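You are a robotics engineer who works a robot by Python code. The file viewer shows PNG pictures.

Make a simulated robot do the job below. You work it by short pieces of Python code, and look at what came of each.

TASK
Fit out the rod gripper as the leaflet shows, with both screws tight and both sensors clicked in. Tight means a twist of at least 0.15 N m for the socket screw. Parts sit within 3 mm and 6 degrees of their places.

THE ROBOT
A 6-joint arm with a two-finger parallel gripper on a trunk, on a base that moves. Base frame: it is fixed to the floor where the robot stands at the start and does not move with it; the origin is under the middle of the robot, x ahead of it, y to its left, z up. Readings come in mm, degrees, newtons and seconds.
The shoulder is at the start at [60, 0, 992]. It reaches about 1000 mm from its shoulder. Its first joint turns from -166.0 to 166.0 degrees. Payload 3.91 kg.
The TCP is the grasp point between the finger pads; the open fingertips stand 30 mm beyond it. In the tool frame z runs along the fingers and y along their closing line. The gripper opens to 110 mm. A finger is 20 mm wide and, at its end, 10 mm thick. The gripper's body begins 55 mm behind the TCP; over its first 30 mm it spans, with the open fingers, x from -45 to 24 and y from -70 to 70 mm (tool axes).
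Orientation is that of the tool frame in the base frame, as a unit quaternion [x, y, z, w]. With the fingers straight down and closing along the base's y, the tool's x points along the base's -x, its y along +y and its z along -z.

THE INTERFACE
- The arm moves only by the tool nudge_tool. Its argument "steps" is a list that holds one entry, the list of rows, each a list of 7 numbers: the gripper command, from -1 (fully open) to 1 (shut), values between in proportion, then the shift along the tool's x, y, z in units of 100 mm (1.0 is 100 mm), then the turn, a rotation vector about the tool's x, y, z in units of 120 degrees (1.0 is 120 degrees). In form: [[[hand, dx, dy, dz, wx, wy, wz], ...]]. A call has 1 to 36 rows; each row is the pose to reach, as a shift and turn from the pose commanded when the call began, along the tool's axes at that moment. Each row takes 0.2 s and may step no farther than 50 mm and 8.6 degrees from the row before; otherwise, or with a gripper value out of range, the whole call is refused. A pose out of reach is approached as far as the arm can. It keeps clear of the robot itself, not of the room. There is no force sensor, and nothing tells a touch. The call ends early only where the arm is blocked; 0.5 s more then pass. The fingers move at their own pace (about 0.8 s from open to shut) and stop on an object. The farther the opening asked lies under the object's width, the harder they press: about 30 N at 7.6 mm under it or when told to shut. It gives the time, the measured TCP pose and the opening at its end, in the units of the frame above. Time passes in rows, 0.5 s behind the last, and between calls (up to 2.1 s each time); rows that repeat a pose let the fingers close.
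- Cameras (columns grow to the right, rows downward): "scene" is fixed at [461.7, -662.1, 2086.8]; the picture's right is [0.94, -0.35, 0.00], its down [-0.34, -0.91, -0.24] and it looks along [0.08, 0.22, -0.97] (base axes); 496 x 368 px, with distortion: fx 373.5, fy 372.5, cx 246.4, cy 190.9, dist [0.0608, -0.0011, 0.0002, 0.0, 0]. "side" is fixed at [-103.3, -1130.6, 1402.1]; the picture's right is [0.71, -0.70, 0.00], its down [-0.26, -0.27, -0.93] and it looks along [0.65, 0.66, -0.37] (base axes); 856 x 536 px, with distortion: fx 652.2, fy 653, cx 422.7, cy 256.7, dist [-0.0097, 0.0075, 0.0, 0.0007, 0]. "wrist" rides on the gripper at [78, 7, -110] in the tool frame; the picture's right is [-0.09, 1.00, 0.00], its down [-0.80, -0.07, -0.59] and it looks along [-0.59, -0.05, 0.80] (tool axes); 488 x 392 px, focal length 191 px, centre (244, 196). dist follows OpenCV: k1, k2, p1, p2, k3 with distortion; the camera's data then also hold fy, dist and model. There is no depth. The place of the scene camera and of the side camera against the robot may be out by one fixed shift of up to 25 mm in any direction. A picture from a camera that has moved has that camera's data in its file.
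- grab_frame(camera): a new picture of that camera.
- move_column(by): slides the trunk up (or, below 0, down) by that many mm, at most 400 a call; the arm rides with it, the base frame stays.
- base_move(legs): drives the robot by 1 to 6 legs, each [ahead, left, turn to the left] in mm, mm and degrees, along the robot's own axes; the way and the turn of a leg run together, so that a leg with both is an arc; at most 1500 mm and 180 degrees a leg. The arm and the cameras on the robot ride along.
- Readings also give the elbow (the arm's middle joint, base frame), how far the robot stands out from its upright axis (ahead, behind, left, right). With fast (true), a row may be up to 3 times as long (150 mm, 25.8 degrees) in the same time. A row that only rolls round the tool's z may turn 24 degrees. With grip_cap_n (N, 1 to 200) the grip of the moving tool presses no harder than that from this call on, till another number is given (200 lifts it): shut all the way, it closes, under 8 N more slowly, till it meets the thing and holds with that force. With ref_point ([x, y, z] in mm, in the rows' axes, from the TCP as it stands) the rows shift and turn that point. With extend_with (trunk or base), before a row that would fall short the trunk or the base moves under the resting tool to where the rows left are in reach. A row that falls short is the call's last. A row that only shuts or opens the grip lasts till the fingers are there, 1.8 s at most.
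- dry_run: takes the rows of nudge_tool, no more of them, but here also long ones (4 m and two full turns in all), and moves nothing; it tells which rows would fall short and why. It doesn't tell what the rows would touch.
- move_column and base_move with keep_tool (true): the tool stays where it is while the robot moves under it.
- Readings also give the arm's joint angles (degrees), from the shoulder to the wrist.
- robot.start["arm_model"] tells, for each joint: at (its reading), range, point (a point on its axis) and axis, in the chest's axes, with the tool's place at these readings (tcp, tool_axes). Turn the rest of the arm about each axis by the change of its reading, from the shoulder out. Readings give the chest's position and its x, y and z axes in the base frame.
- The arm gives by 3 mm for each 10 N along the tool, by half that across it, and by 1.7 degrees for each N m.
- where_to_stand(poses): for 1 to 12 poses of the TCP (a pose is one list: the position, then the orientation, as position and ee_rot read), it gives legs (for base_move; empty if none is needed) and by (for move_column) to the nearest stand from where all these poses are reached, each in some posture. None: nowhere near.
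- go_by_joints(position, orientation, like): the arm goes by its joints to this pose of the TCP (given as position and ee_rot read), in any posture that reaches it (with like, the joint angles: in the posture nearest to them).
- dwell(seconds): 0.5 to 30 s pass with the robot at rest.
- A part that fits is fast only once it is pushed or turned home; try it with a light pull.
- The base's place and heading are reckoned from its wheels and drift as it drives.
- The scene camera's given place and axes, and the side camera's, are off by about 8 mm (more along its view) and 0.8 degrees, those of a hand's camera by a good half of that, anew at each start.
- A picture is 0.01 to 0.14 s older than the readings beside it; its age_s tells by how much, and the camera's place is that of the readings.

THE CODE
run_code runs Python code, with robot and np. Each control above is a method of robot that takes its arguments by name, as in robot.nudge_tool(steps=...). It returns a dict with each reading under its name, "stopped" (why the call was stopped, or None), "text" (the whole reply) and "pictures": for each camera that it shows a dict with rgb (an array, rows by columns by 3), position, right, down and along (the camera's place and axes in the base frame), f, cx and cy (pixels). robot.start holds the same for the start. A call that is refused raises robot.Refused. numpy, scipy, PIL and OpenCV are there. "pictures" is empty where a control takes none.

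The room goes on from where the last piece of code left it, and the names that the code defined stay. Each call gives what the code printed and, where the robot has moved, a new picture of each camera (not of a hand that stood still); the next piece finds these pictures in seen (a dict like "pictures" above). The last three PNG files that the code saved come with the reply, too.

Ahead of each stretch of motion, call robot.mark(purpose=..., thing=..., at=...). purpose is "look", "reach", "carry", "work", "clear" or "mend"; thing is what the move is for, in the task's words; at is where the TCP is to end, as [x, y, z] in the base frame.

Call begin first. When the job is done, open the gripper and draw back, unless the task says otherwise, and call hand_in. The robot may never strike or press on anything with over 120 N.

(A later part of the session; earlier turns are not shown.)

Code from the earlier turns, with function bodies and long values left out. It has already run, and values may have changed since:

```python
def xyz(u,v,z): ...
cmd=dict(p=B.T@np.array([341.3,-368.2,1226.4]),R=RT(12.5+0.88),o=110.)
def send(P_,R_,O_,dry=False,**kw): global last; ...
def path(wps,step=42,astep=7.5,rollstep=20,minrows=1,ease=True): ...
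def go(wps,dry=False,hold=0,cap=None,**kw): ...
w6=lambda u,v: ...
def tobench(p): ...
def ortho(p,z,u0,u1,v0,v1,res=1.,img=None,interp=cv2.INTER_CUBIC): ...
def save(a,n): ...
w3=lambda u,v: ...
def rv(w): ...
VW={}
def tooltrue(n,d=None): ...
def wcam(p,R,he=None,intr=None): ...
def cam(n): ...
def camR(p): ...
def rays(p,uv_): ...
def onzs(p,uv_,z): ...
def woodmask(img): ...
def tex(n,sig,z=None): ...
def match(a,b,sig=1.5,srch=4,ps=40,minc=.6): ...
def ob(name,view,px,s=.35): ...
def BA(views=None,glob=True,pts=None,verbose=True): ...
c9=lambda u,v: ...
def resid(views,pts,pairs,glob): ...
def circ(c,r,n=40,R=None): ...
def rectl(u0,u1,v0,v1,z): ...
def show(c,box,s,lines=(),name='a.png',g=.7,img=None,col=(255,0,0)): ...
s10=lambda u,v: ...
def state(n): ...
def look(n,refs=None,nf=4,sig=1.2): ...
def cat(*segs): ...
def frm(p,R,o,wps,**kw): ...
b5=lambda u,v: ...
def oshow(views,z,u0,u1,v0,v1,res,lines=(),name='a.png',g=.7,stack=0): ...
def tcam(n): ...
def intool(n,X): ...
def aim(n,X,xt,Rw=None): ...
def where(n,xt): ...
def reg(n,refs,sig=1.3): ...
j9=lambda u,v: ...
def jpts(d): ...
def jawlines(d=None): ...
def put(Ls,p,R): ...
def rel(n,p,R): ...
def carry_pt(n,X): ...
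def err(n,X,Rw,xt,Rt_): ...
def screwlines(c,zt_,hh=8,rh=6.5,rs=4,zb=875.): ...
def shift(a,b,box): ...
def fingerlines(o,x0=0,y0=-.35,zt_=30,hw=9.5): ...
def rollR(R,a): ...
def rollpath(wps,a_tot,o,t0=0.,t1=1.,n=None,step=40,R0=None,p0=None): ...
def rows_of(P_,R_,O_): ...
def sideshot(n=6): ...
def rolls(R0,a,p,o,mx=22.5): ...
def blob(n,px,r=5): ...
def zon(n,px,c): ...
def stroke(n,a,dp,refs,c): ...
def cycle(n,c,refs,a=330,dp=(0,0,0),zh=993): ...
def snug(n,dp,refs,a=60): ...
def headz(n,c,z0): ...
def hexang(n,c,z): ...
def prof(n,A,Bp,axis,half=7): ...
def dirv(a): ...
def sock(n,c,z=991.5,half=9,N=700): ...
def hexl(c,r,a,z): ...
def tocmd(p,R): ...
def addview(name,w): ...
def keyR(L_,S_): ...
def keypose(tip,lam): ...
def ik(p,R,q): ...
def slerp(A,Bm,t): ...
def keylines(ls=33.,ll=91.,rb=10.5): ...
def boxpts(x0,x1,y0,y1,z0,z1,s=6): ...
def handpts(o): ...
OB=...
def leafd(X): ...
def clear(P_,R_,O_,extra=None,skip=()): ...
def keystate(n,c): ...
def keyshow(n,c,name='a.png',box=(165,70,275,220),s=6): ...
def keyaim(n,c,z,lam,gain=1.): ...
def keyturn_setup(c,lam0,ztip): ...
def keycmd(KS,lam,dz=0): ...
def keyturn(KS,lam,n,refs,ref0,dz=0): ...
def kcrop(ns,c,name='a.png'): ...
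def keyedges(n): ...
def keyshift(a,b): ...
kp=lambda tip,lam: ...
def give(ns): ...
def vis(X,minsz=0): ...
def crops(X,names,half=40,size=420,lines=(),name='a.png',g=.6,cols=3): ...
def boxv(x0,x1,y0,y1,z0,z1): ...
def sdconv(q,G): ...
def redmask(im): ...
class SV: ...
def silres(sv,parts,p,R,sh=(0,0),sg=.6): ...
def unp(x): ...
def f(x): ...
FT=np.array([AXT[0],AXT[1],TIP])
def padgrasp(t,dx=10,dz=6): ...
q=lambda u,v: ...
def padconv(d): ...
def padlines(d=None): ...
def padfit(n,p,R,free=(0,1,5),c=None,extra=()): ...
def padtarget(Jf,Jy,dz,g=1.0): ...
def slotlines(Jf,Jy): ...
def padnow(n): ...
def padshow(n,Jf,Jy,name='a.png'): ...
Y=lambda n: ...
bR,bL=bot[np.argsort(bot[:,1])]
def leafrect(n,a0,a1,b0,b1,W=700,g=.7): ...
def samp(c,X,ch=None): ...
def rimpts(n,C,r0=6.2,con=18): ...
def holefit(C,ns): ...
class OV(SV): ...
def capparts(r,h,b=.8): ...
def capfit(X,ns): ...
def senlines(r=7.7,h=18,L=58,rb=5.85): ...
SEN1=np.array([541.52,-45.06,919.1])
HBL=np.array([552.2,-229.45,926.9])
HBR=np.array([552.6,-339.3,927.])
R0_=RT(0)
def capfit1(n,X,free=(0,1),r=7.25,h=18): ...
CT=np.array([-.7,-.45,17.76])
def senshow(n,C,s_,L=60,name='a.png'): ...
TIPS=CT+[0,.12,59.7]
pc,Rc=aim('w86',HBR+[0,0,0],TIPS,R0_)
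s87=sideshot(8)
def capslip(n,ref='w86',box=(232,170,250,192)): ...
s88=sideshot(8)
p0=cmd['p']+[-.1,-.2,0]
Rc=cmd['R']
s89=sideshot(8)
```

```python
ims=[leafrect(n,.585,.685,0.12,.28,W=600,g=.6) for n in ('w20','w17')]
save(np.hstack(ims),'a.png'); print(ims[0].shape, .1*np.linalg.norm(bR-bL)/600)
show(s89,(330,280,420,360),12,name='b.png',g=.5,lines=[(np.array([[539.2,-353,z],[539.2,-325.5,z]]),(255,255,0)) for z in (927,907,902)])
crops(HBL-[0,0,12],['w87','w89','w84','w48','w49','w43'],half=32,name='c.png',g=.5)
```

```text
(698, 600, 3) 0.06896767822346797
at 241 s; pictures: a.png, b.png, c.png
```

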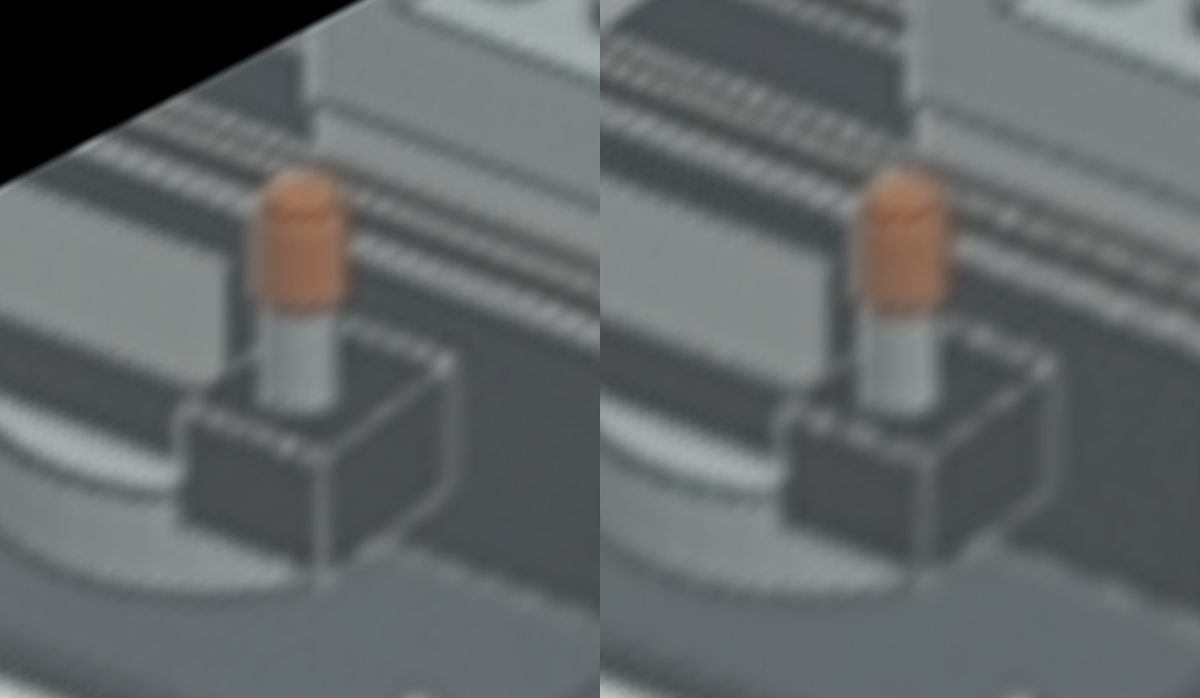

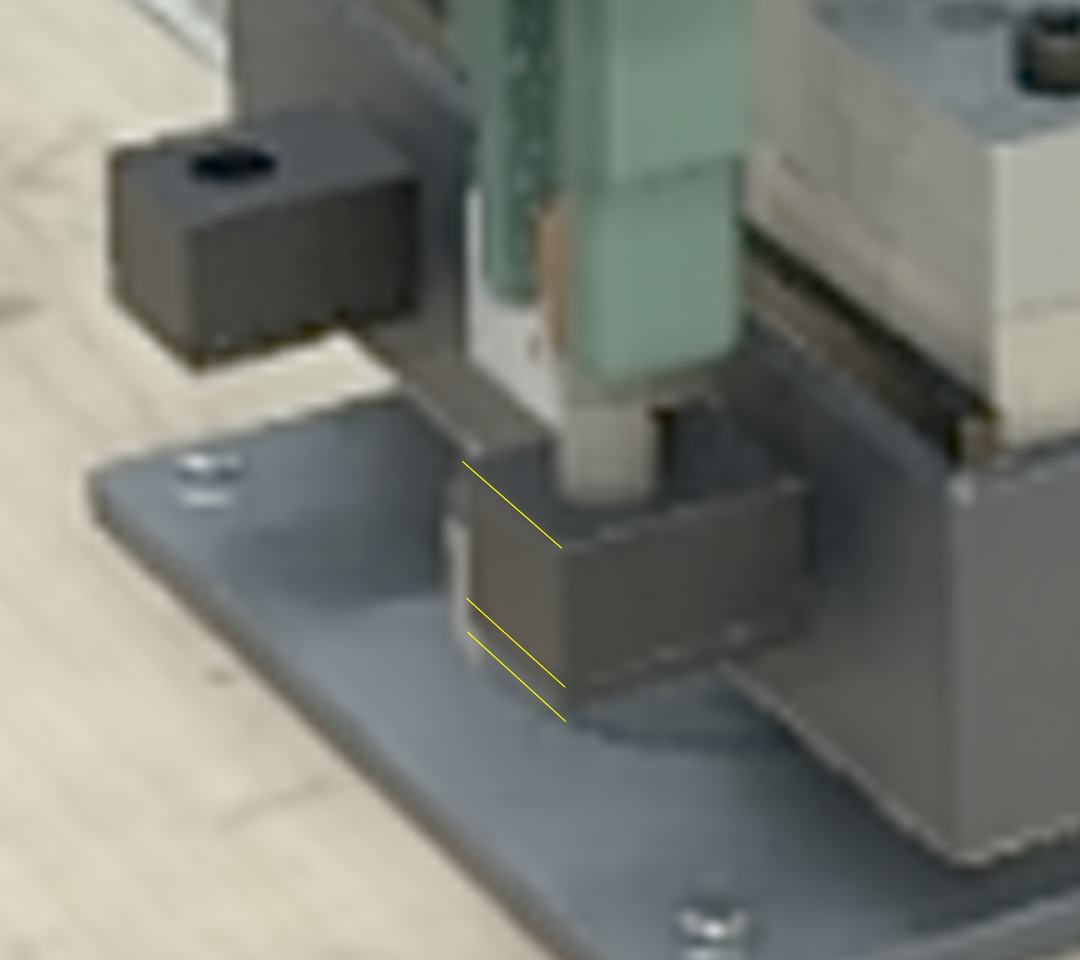

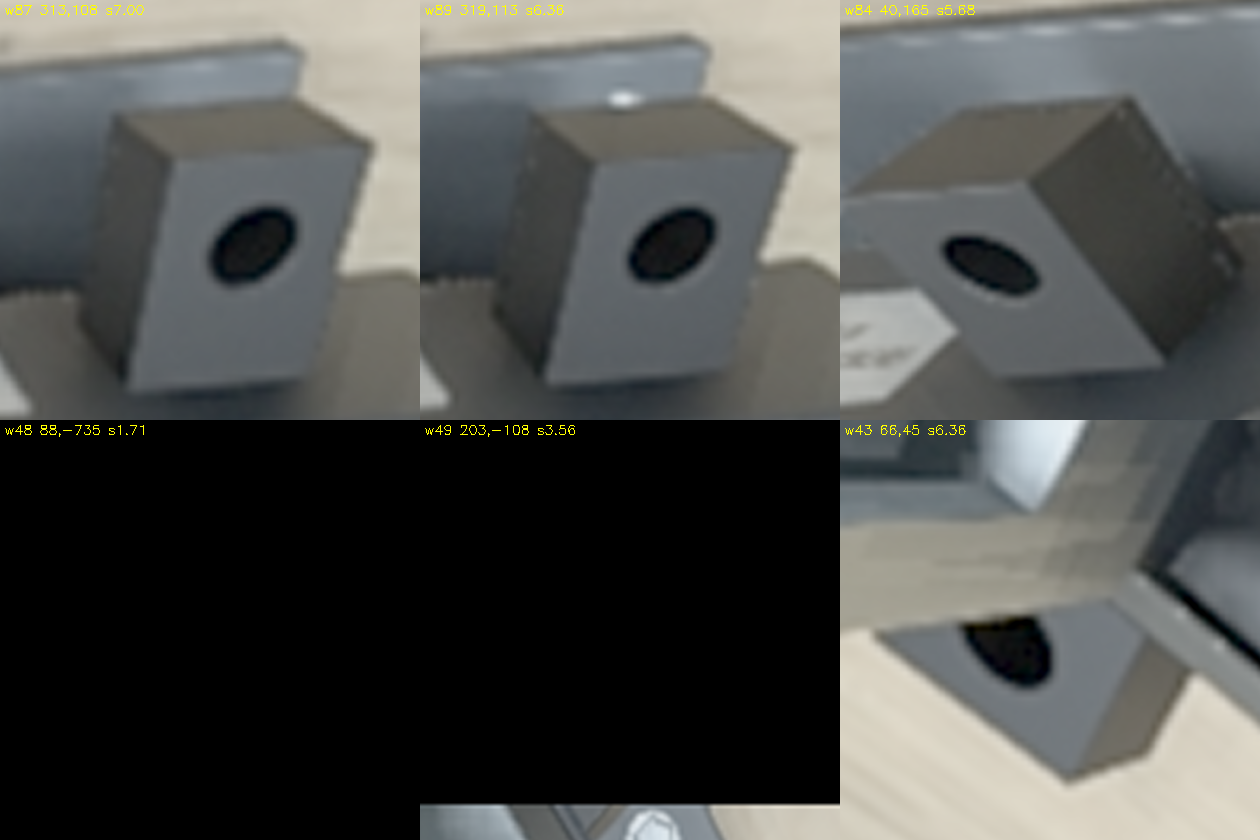

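```python
p0=cmd['p'].copy(); Rc=cmd['R']
r=send([p0-[0,0,k] for k in (2.5,5,7)],[Rc]*3,[0]*3)
look('w90',['w89','w88','w13','w14'])
print('tip - hole',where('w90',TIPS)-HBR,'cap top above bracket',where('w90',CT)[2]-927)
capslip('w89'); capslip('w90')
for n in ('w86','w88','w89','w90'): print(n,np.round(Y(n)[160:194,238:243].mean(1)).astype(int))
s90=sideshot(8); senshow('w90',HBR,s90,57.5)
```

```text
n=3 t=241.4 cmd=[ 551.85 -338.41  973.08] meas-cmd=[1.48 0.16 9.12] rot=[0.11 0.29 0.15] open=13.5 q=[-29.8, 32.9, 0.0, 107.0, 0.4, 40.0, 42.9] stop=None
  match w89 (106, array([0.01, 0.02]))
  match w88 (106, array([0.02, 0.04]))
  match w13 (66, array([0.03, 0.05]))
  match w14 (62, array([0.04, 0.06]))
  sd [0.01 0.01 0.01 0.   0.01 0.  ]
w90 true [ 551.82 -339.2   983.06] true-cmd [-0.02 -0.79  9.98] rot-cmd [0.08 0.21 0.14] d [ 0.86  1.17  1.17 -0.1  -0.04  0.01] meas-true [ 1.5   0.94 -0.86]
tip - hole [ -0.18   0.18 -21.41] cap top above bracket 38.29307834527299
   cap profile w89 [ 2  3  4  4  5  8 15 24 32 37 38 38 37 37 37 37 37 34 30 35 37 30 28 29 30 31 32 33 34 32 29 19  3 -3 -5 -7 -2  0]
   cap profile w90 [ 3  3  4  4  5  8 15 24 32 37 38 38 37 37 37 37 37 34 30 36 38 30 28 29 30 30 31 33 33 32 29 18  3 -3 -5 -6 -1  1]
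w86 [77 79 81 83 81 66 59 58 58 57 57 56 55 54 55 59 60 39 29 30 29 29 27 27 26 24 23 22 20 22 30 34 38 49]
w88 [49 41 41 44 49 55 55 54 54 54 54 53 52 50 51 56 57 36 25 25 25 24 23 23 22 19 17 17 16 14  6  5 13  8]
w89 [33 38 42 45 50 55 56 55 55 55 56 56 55 53 54 58 59 36 24 24 24 23 22 22 21 19 17 16 15 14 19 30 20  5]
w90 [32 37 42 45 50 55 56 55 56 56 56 56 55 54 54 59 62 37 24 25 25 23 22 22 22 20 18 17 15 14 20 31 20  5]
side box (359, 274, 399, 334)
at 241 s; pictures: scene, wrist, side, a.png, b.png
```

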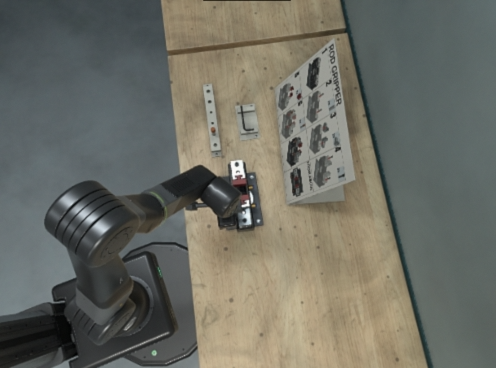

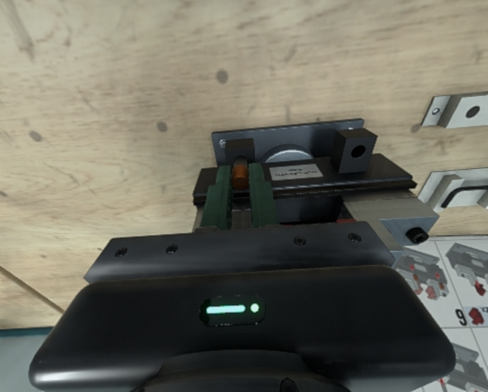

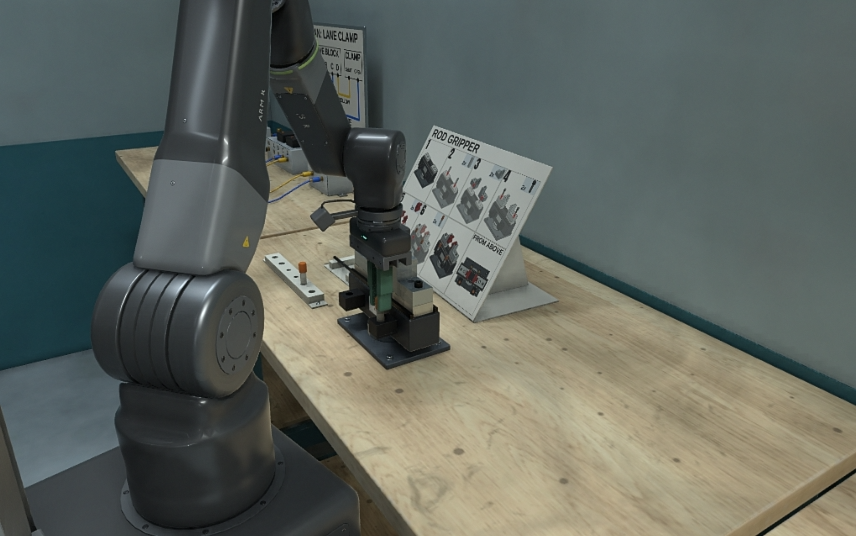

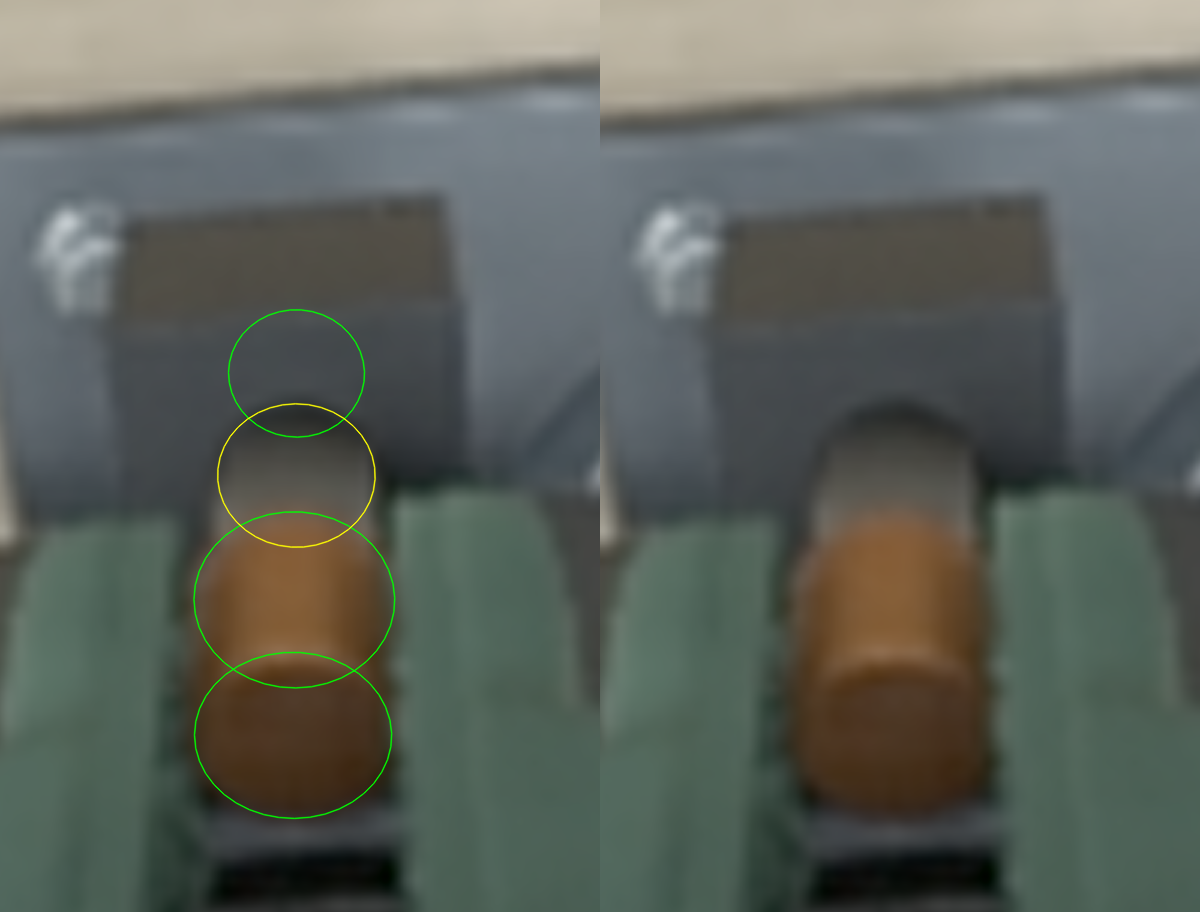

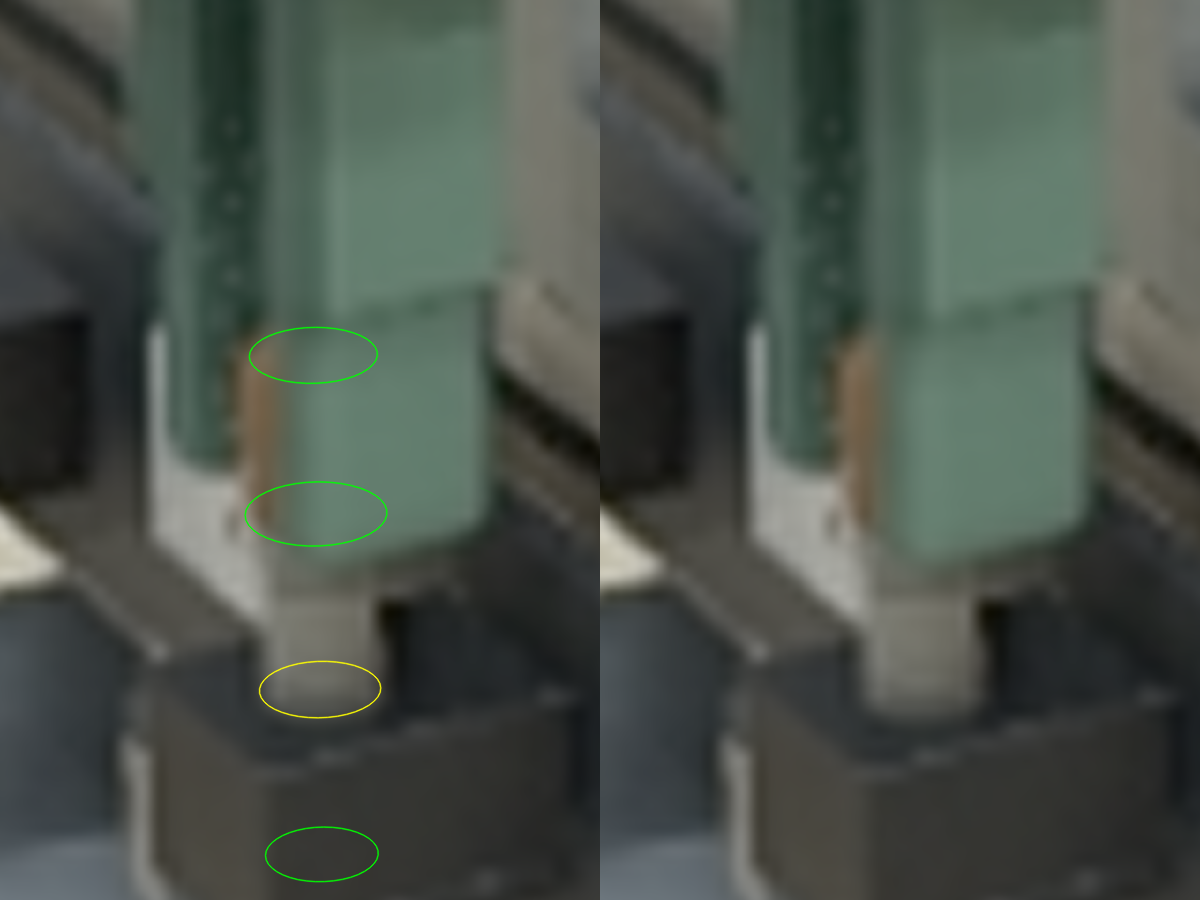

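```python
p0=cmd['p'].copy(); Rc=cmd['R']
r=send([np.r_[p0[:2],z] for z in (978,982,984.6)],[Rc]*3,[0]*3)
look('w91',['w90','w89','w13','w14'])
print('cap top above bracket',where('w91',CT)[2]-927)
for n in ('w89','w90','w91'): print(n,np.round(Y(n)[160:194,238:243].mean(1)).astype(int))
```

```text
n=3 t=242.2 cmd=[ 551.85 -338.41  984.6 ] meas-cmd=[ 1.5   0.06 -2.4 ] rot=[0.1  0.4  0.15] open=13.5 q=[-29.8, 32.5, 0.0, 107.3, 0.5, 40.0, 42.8] stop=None
  match w90 (106, array([0.01, 0.02]))
  match w89 (106, array([0.01, 0.03]))
  match w13 (65, array([0.03, 0.06]))
  match w14 (62, array([0.04, 0.06]))
  sd [0.01 0.01 0.01 0.   0.01 0.  ]
w91 true [ 551.9  -339.26  983.05] true-cmd [ 0.05 -0.84 -1.55] rot-cmd [0.13 0.26 0.12] d [ 0.82  1.23  1.15 -0.09 -0.06  0.01] meas-true [ 1.45  0.9  -0.85]
cap top above bracket 38.28958046091293
w89 [33 38 42 45 50 55 56 55 55 55 56 56 55 53 54 58 59 36 24 24 24 23 22 22 21 19 17 16 15 14 19 30 20  5]
w90 [32 37 42 45 50 55 56 55 56 56 56 56 55 54 54 59 62 37 24 25 25 23 22 22 22 20 18 17 15 14 20 31 20  5]
w91 [36 40 44 47 50 51 51 50 51 52 53 53 52 51 52 56 59 36 24 25 25 23 22 22 21 18 17 16 14 13 19 30 20  4]
at 242 s; pictures: scene, wrist, side
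```

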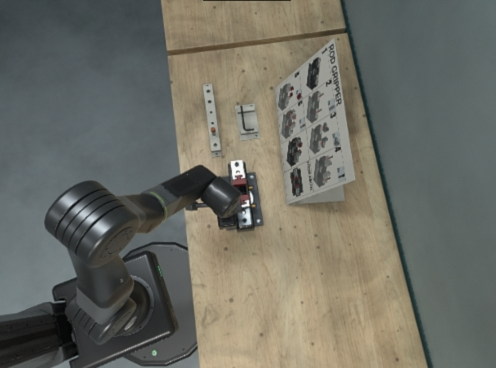

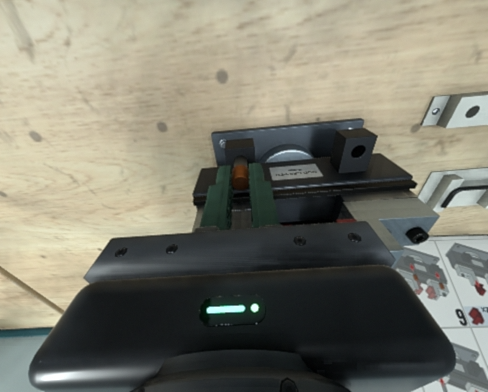

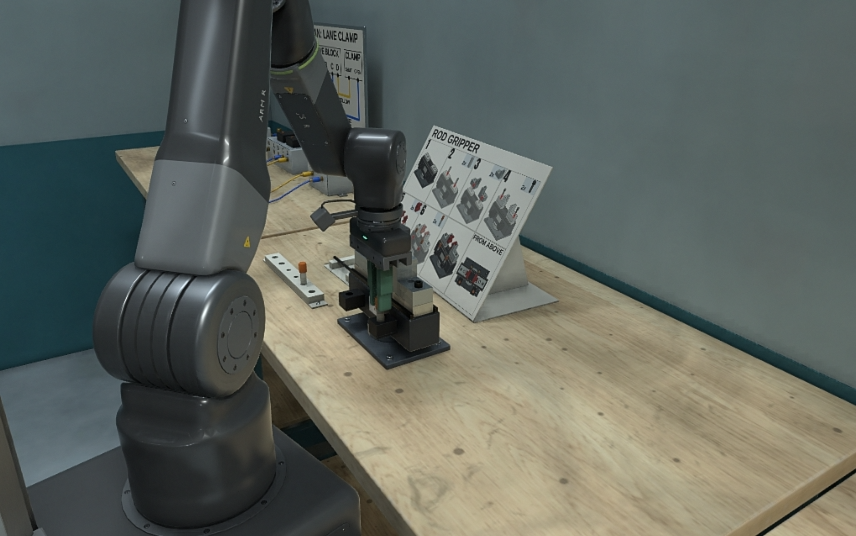

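```python
p0=cmd['p'].copy(); Rc=cmd['R']
robot.mark(purpose='clear',thing='first sensor',at=xyz(*(p0+[0,0,32])).tolist())
r=send([p0],[Rc],[27])
look('w92',['w91','w89','w13','w14'])
print('spring-back',tooltrue('w92')[0]-tooltrue('w91')[0])
Xc=capfit1('w92',np.array([552.6,-339.3,965.3]),free=(1,2)); print(Xc)
show('w92',(200,130,284,214),11,[(l,(0,255,0)) for l in put(senlines(7.25,18,38.3),Xc,np.eye(3))],name='a.png',g=.7)
```

```text
n=1 t=243.2 cmd=[ 551.85 -338.41  984.6 ] meas-cmd=[ 0.87 -0.8   0.7 ] rot=[0.1  0.4  0.04] open=26.8 q=[-29.7, 32.3, 0.0, 107.1, 0.4, 40.4, 42.7] stop=None
  match w91 (106, array([0.01, 0.03]))
  match w89 (106, array([0.01, 0.03]))
  match w13 (66, array([0.03, 0.06]))
  match w14 (62, array([0.03, 0.06]))
  sd [0.01 0.01 0.01 0.   0.01 0.  ]
w92 true [ 552.3  -340.7   985.68] true-cmd [ 0.45 -2.29  1.08] rot-cmd [0.09 0.3  0.11] d [ 1.2   1.98  1.3   0.07 -0.06  0.01] meas-true [ 0.42  1.49 -0.38]
spring-back [ 0.4  -1.45  2.63]
  capfit [0.54 0.95] 0.0
[ 552.6  -338.76  966.25]
at 243 s; pictures: scene, wrist, side, a.png
```

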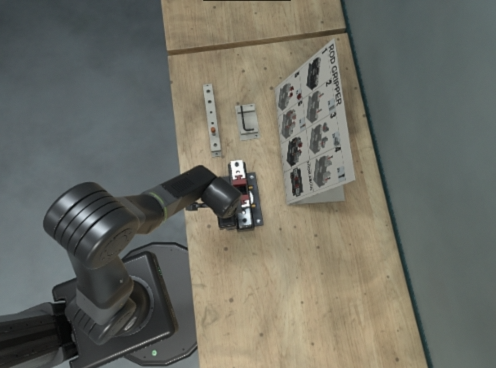

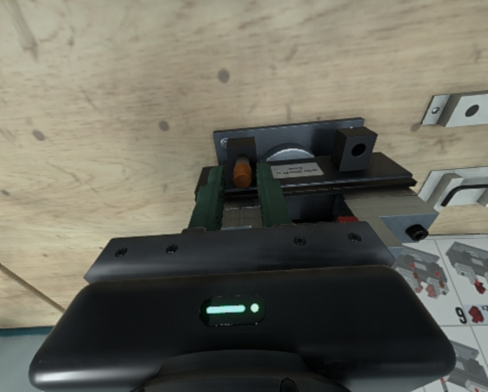

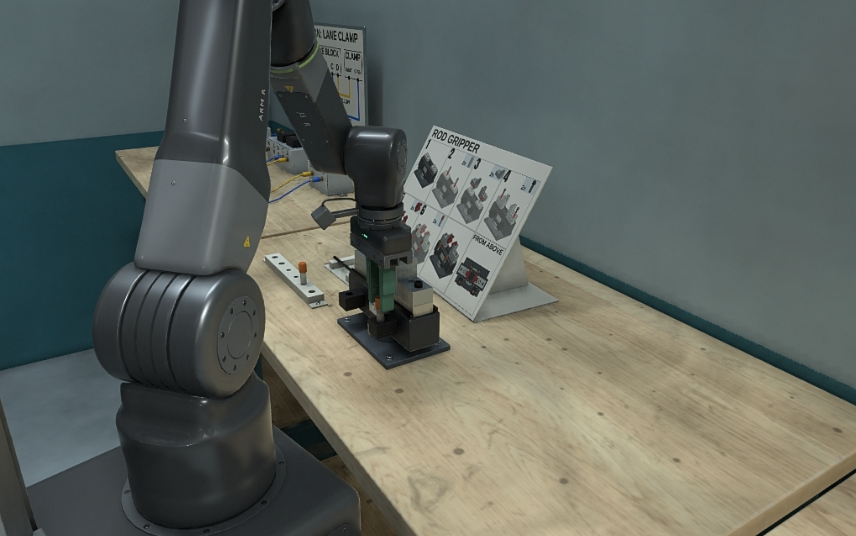

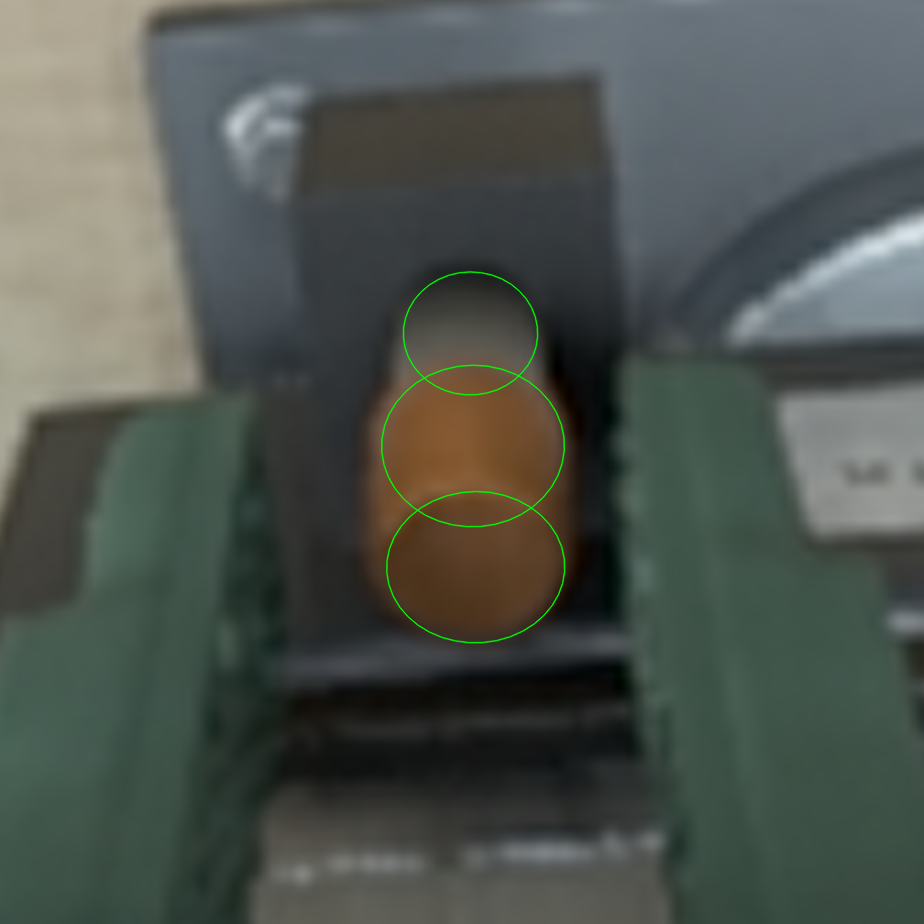

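```python
OB['senR']=(545,560,-347,-332,927,965.5); OB.pop('s2',None)
p0=cmd['p'].copy(); p1=p0+[-1,0,32]
seg1=([p0+[0,0,12],p1],[cmd['R'],R0_],[27,27])
cS=tocmd(SEN1-[0,0,16]-R0_@(FT+[.5,0,0]),R0_)
s2_=frm(p1,R0_,27,[(np.array([547,-270,1018.]),R0_,27),(np.array([543,-140,1003.]),R0_,27),(cS+[0,-14,50],R0_,27),(cS+[0,0,28],R0_,27)],step=42)
seg2=cat(s2_,([cS+[0,0,11],cS],[R0_]*2,[27]*2))
print([(np.round(p).tolist(),c) for p,c in zip(seg2[0],clear(*seg2,skip=[('tips','s1'),('fing','s1')]))])
r=send(*seg1)
robot.mark(purpose='reach',thing='second sensor',at=xyz(*cS).tolist())
r=send(*seg2)
look('w93',['w84','w85','w26','w39','w2'])
Xc=capfit1('w93',SEN1); print('cap top in tool',intool('w93',Xc),'want',FT-[0,0,16])
show('w93',(200,130,284,214),11,[(l,(0,255,0)) for l in put(senlines(7.25,18,44),Xc,np.eye(3))],name='a.png',g=.7)
s93=sideshot(10)
show(s93,(350,280,410,345),15,[(l,(0,255,0)) for l in put(senlines(7.25,18,38.3),[552.6,-339.3,965.3],np.eye(3))],name='b.png',g=.6)
```

```text
[([549.0, -317.0, 1018.0], (19.6, 'tips', 'senR')), ([547.0, -277.0, 1018.0], (21.3, 'fing', 'padL')), ([546.0, -237.0, 1017.0], (22.8, 'fing', 'padL')), ([545.0, -197.0, 1012.0], (26.5, 'fing', 'upL')), ([543.0, -158.0, 1006.0], (27.5, 'tips', 'body')), ([542.0, -117.0, 1000.0], (43.1, 'tips', 'body')), ([541.0, -76.0, 992.0], (71.8, 'body', 'jawL')), ([541.0, -52.0, 979.0], (71.7, 'tips', 'rack')), ([541.0, -45.0, 964.0], (56.1, 'tips', 'rack')), ([541.0, -45.0, 947.0], (39.1, 'tips', 'rack')), ([541.0, -45.0, 936.0], (28.1, 'tips', 'rack'))]
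n=2 t=244.1 cmd=[ 550.85 -338.41 1016.6 ] meas-cmd=[-0.95 -0.09  1.1 ] rot=[-0.24  0.09  0.1 ] open=26.8 q=[-30.2, 28.2, 0.0, 105.9, -0.1, 46.1, 43.7] stop=None
n=11 t=246.8 cmd=[541.02 -44.66 935.6 ] meas-cmd=[0.67 0.56 1.  ] rot=[-0.24  0.09  0.1 ] open=26.8 q=[-51.3, 55.9, 0.0, 68.9, 0.1, 55.3, 64.6] stop=None
  match w84 (48, array([0.04, 0.1 ]))
  match w85 (49, array([0.04, 0.12]))
  match w26 (46, array([0.05, 0.11]))
  match w39 (37, array([0.06, 0.09]))
  match w2 (47, array([0.05, 0.1 ]))
  sd [0.03 0.03 0.02 0.01 0.02 0.  ]
w93 true [541.01 -46.14 936.25] true-cmd [-0.01 -1.48  0.65] rot-cmd [-0.2   0.17  0.04] d [ 1.13 -0.55  0.19 -0.02 -0.04  0.01] meas-true [0.68 2.03 0.35]
  capfit [-0.34  0.05] 1.5
cap top in tool [-0.23  1.19 17.14] want [-1.6  -0.35 17.2 ]
at 247 s; pictures: scene, wrist, side, a.png, b.png
```

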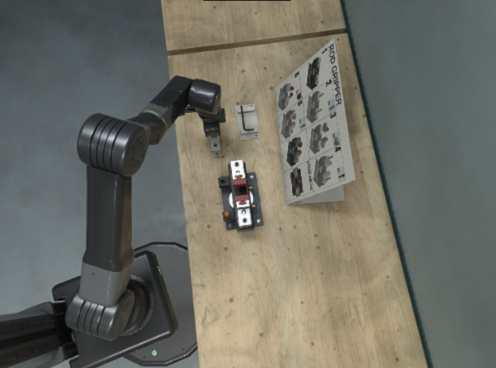

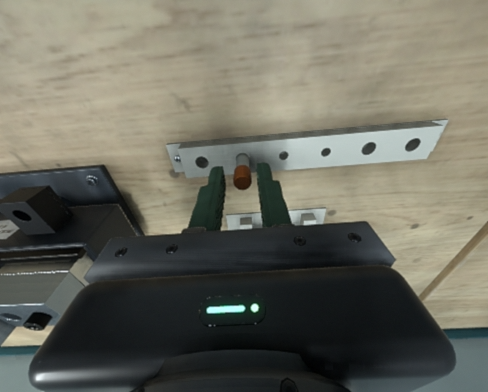

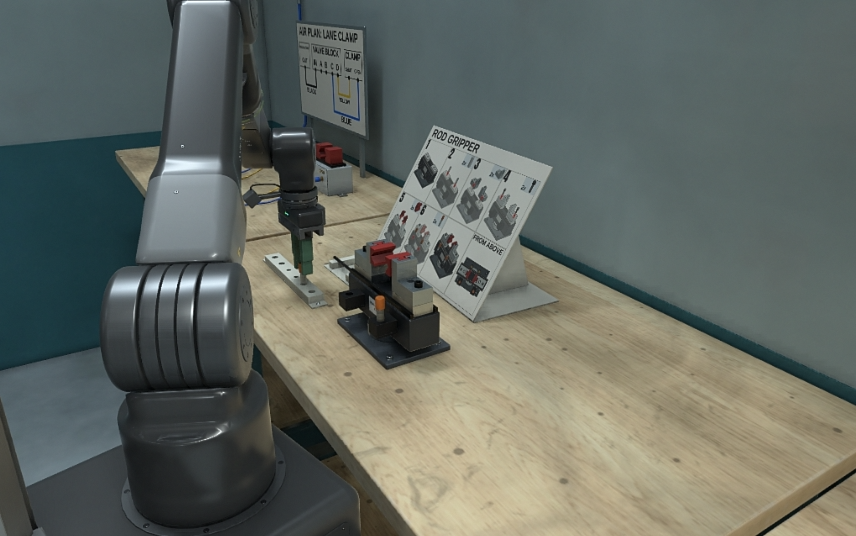

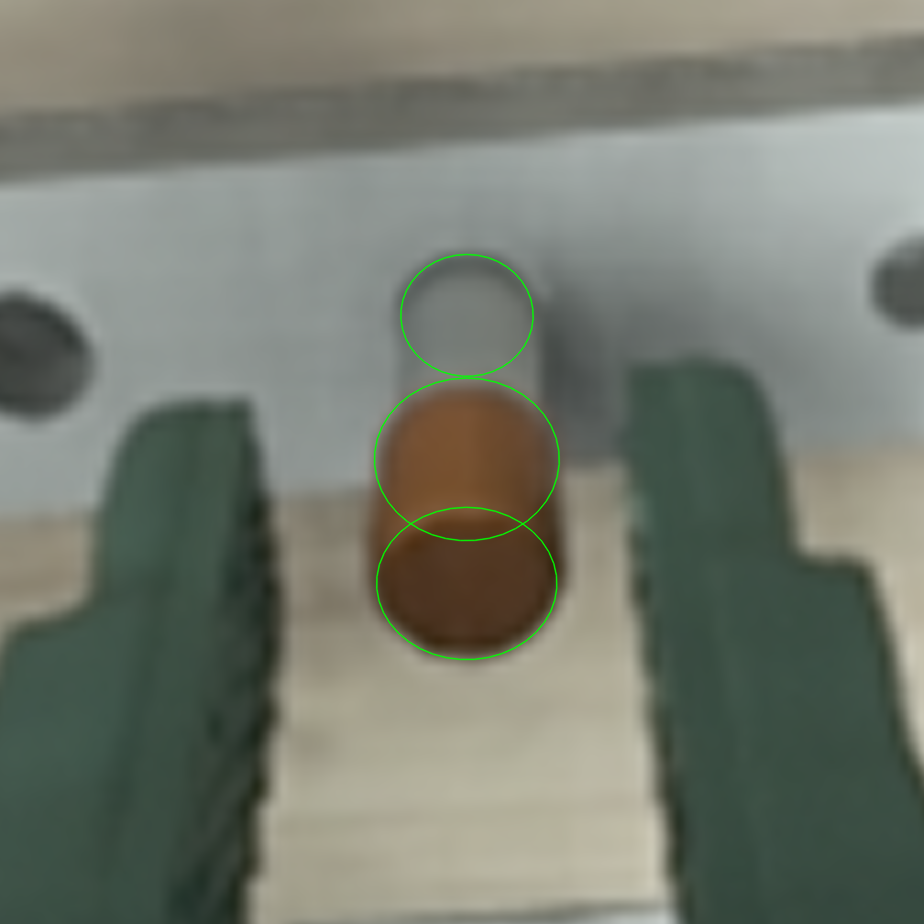

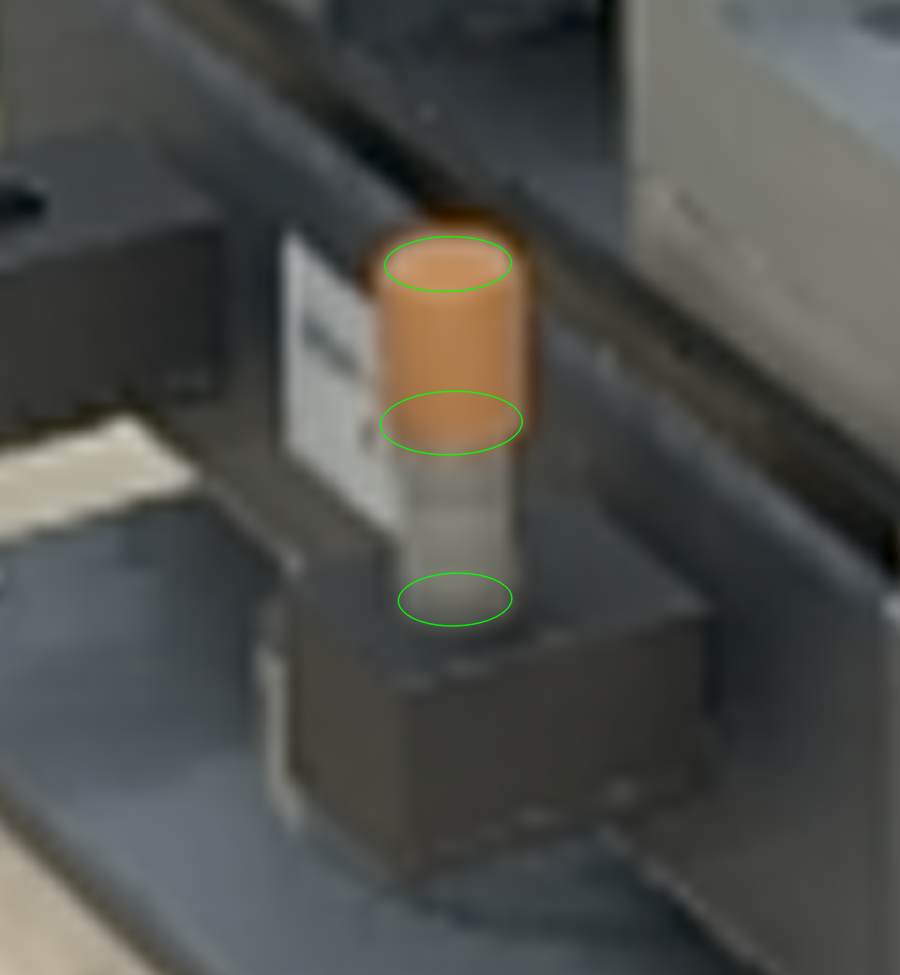

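```python
pc,Rc=aim('w93',Xc,np.array([-1.0,-.35,17.4]),R0_); print(pc-cmd['p'])
r=send([pc,pc],[Rc]*2,[20,0])
look('w94',['w93','w85','w26','w39'])
print('cap top in tool (as it stood)',intool('w94',Xc), 'first sensor was',intool('w85',np.array([541.43,-84.83,919.1])))
for n in ('w85','w94'): print(n,np.round(Y(n)[150:194,238:243].mean(1)).astype(int))
show('w94',(200,130,284,214),11,[(l,(0,255,0)) for l in put(senlines(7.25,18,44),Xc,np.eye(3))],name='a.png',g=.7)
```

```text
[-0.82  1.47  0.25]
n=2 t=247.7 cmd=[540.2  -43.19 935.85] meas-cmd=[-0.41  0.71 -0.15] rot=[-0.28 -0.19  0.13] open=13.5 q=[-51.5, 55.9, 0.0, 69.2, -0.3, 54.7, 65.1] stop=None
  match w93 (60, array([0.02, 0.05]))
  match w85 (48, array([0.04, 0.12]))
  match w26 (46, array([0.03, 0.13]))
  match w39 (37, array([0.07, 0.13]))
  sd [0.02 0.02 0.02 0.01 0.01 0.  ]
w94 true [540.01 -44.43 936.25] true-cmd [-0.19 -1.25  0.4 ] rot-cmd [-0.12 -0.14  0.05] d [1.43 0.82 1.44 0.02 0.01 0.09] meas-true [-0.22  1.96 -0.55]
cap top in tool (as it stood) [-1.08 -0.6  17.16] first sensor was [-1.12 -0.32 17.77]
w85 [116 118 114  93  68  72  82  86  87  87  87  87  88  91  88  68  57  56  55  54  54  52  51  50  50  53  53  28  15  17  18  17  17  18  19  18  18  17  14  51 106 123 122 121]
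w94 [110 110 107  92  68  70  81  85  86  86  86  86  87  91  89  67  53  52  53  52  52  51  49  48  48  51  53  33  24  24  24  24  22  22  22  22  21  22  19  37  90 133 137 135]
at 248 s; pictures: scene, wrist, side, a.png
```

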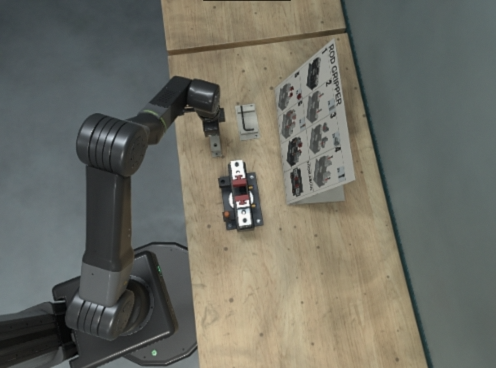

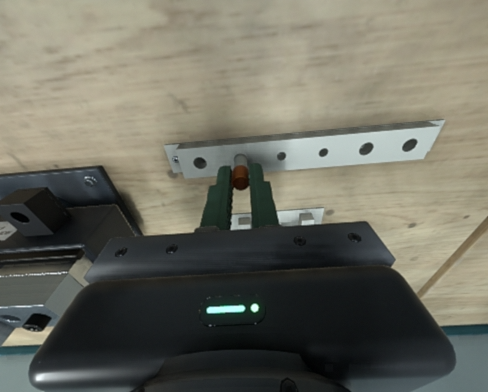

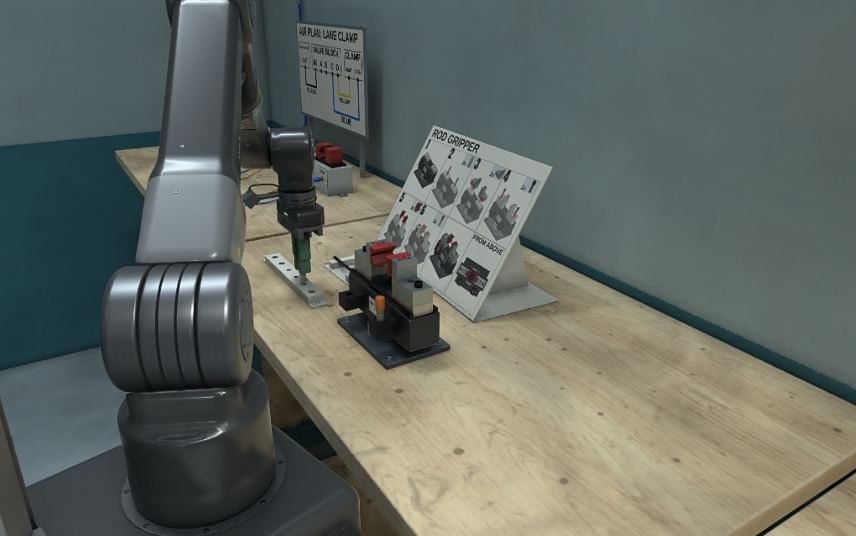

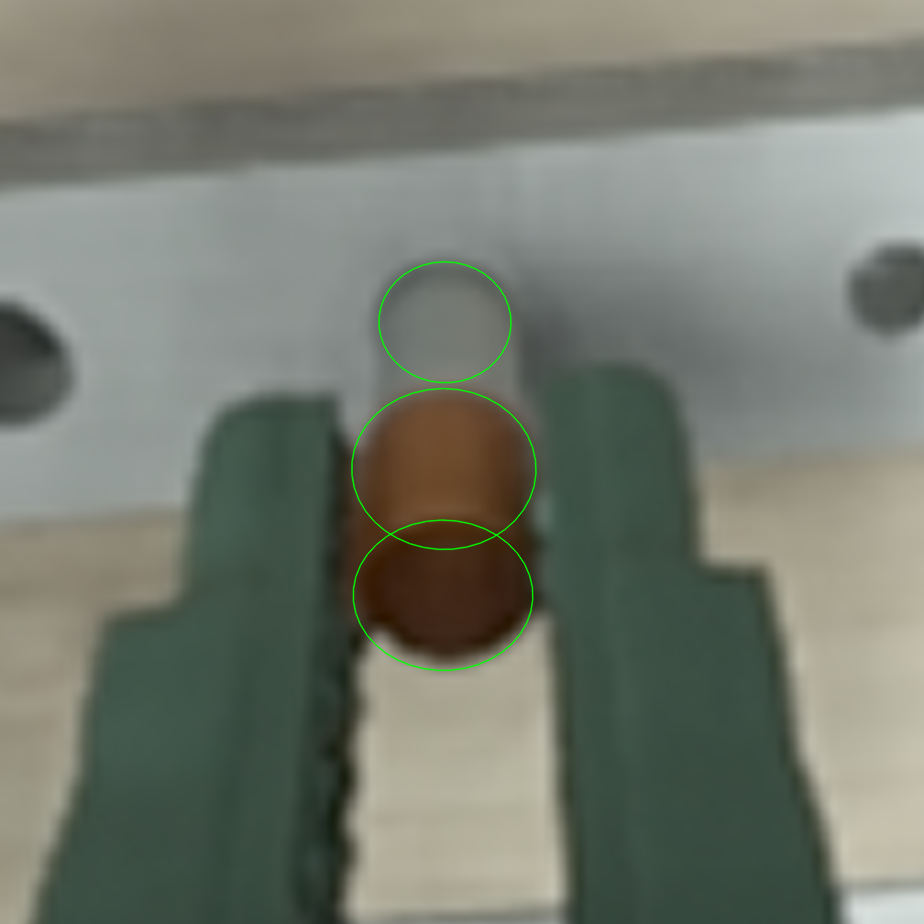

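```python
CT1=CT.copy(); CT=np.array([-.65,-.45,17.16]); TIPS=CT+[0,.12,59.7]
ph=tocmd(HBL+[0,0,3.5]-R0_@TIPS,R0_); p0=cmd['p'].copy()
s1_=([p0+[0,0,6],p0+[0,0,20]],[cmd['R']]*2,[0,0])
s2_=frm(p0+[0,0,20],cmd['R'],0,[(p0+[0,-6,50],R0_,0),(np.array([544,-130,1022.]),R0_,0),(ph+[-2,22,18],R0_,0),(ph+[0,0,8],R0_,0),(ph,R0_,0)],step=36)
seg=cat(s1_,s2_)
held=np.vstack([circ(CT+[0,0,z],6,12) for z in range(15,62,5)])
OB.pop('s1',None)
cl=clear(seg[0],seg[1],[14]*40,extra=held); print([(np.round(p).tolist(),c) for p,c in zip(seg[0],cl)])
assert min(c[0] for c in cl[2:-1])>8
robot.mark(purpose='carry',thing='second sensor',at=xyz(*(ph-[0,0,25])).tolist())
r=send(*seg)
look('w95',['w5','w6','w7','w8','w86'])
print('tip - hole',where('w95',TIPS)-HBL)
s95=sideshot(10); senshow('w95',HBL,s95,57.5)
```

```text
[([540.0, -43.0, 942.0], (0.0, 'held', 'rack')), ([540.0, -43.0, 956.0], (4.4, 'held', 'rack')), ([540.0, -46.0, 976.0], (24.7, 'held', 'rack')), ([541.0, -61.0, 999.0], (47.4, 'held', 'rack')), ([542.0, -95.0, 1015.0], (63.3, 'held', 'rack')), ([544.0, -131.0, 1022.0], (46.1, 'tips', 'jawL')), ([547.0, -165.0, 1024.0], (22.9, 'held', 'body')), ([549.0, -199.0, 1025.0], (17.7, 'held', 'body')), ([552.0, -227.0, 1018.0], (14.5, 'held', 'brL')), ([552.0, -229.0, 1007.0], (3.1, 'held', 'brL'))]
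n=10 t=250.1 cmd=[ 552.15 -229.07 1006.56] meas-cmd=[ 0.76  2.67 -1.46] rot=[0.1  0.13 0.1 ] open=13.5 q=[-39.9, 36.4, 0.0, 94.1, 0.3, 49.5, 53.1] stop=None
  match w5 (62, array([0.04, 0.06]))
  match w6 (54, array([0.04, 0.06]))
  match w7 (48, array([0.03, 0.07]))
  match w8 (42, array([0.04, 0.07]))
  match w86 (72, array([0.04, 0.06]))
  sd [0.02 0.02 0.02 0.   0.01 0.  ]
w95 true [ 552.13 -228.03 1005.26] true-cmd [-0.02  1.04 -1.3 ] rot-cmd [0.12 0.18 0.07] d [ 1.1   0.16 -0.16 -0.05 -0.02 -0.01] meas-true [ 0.77  1.64 -0.16]
tip - hole [0.34 1.24 1.49]
side box (328, 249, 368, 309)
at 250 s; pictures: scene, wrist, side, a.png, b.png
```

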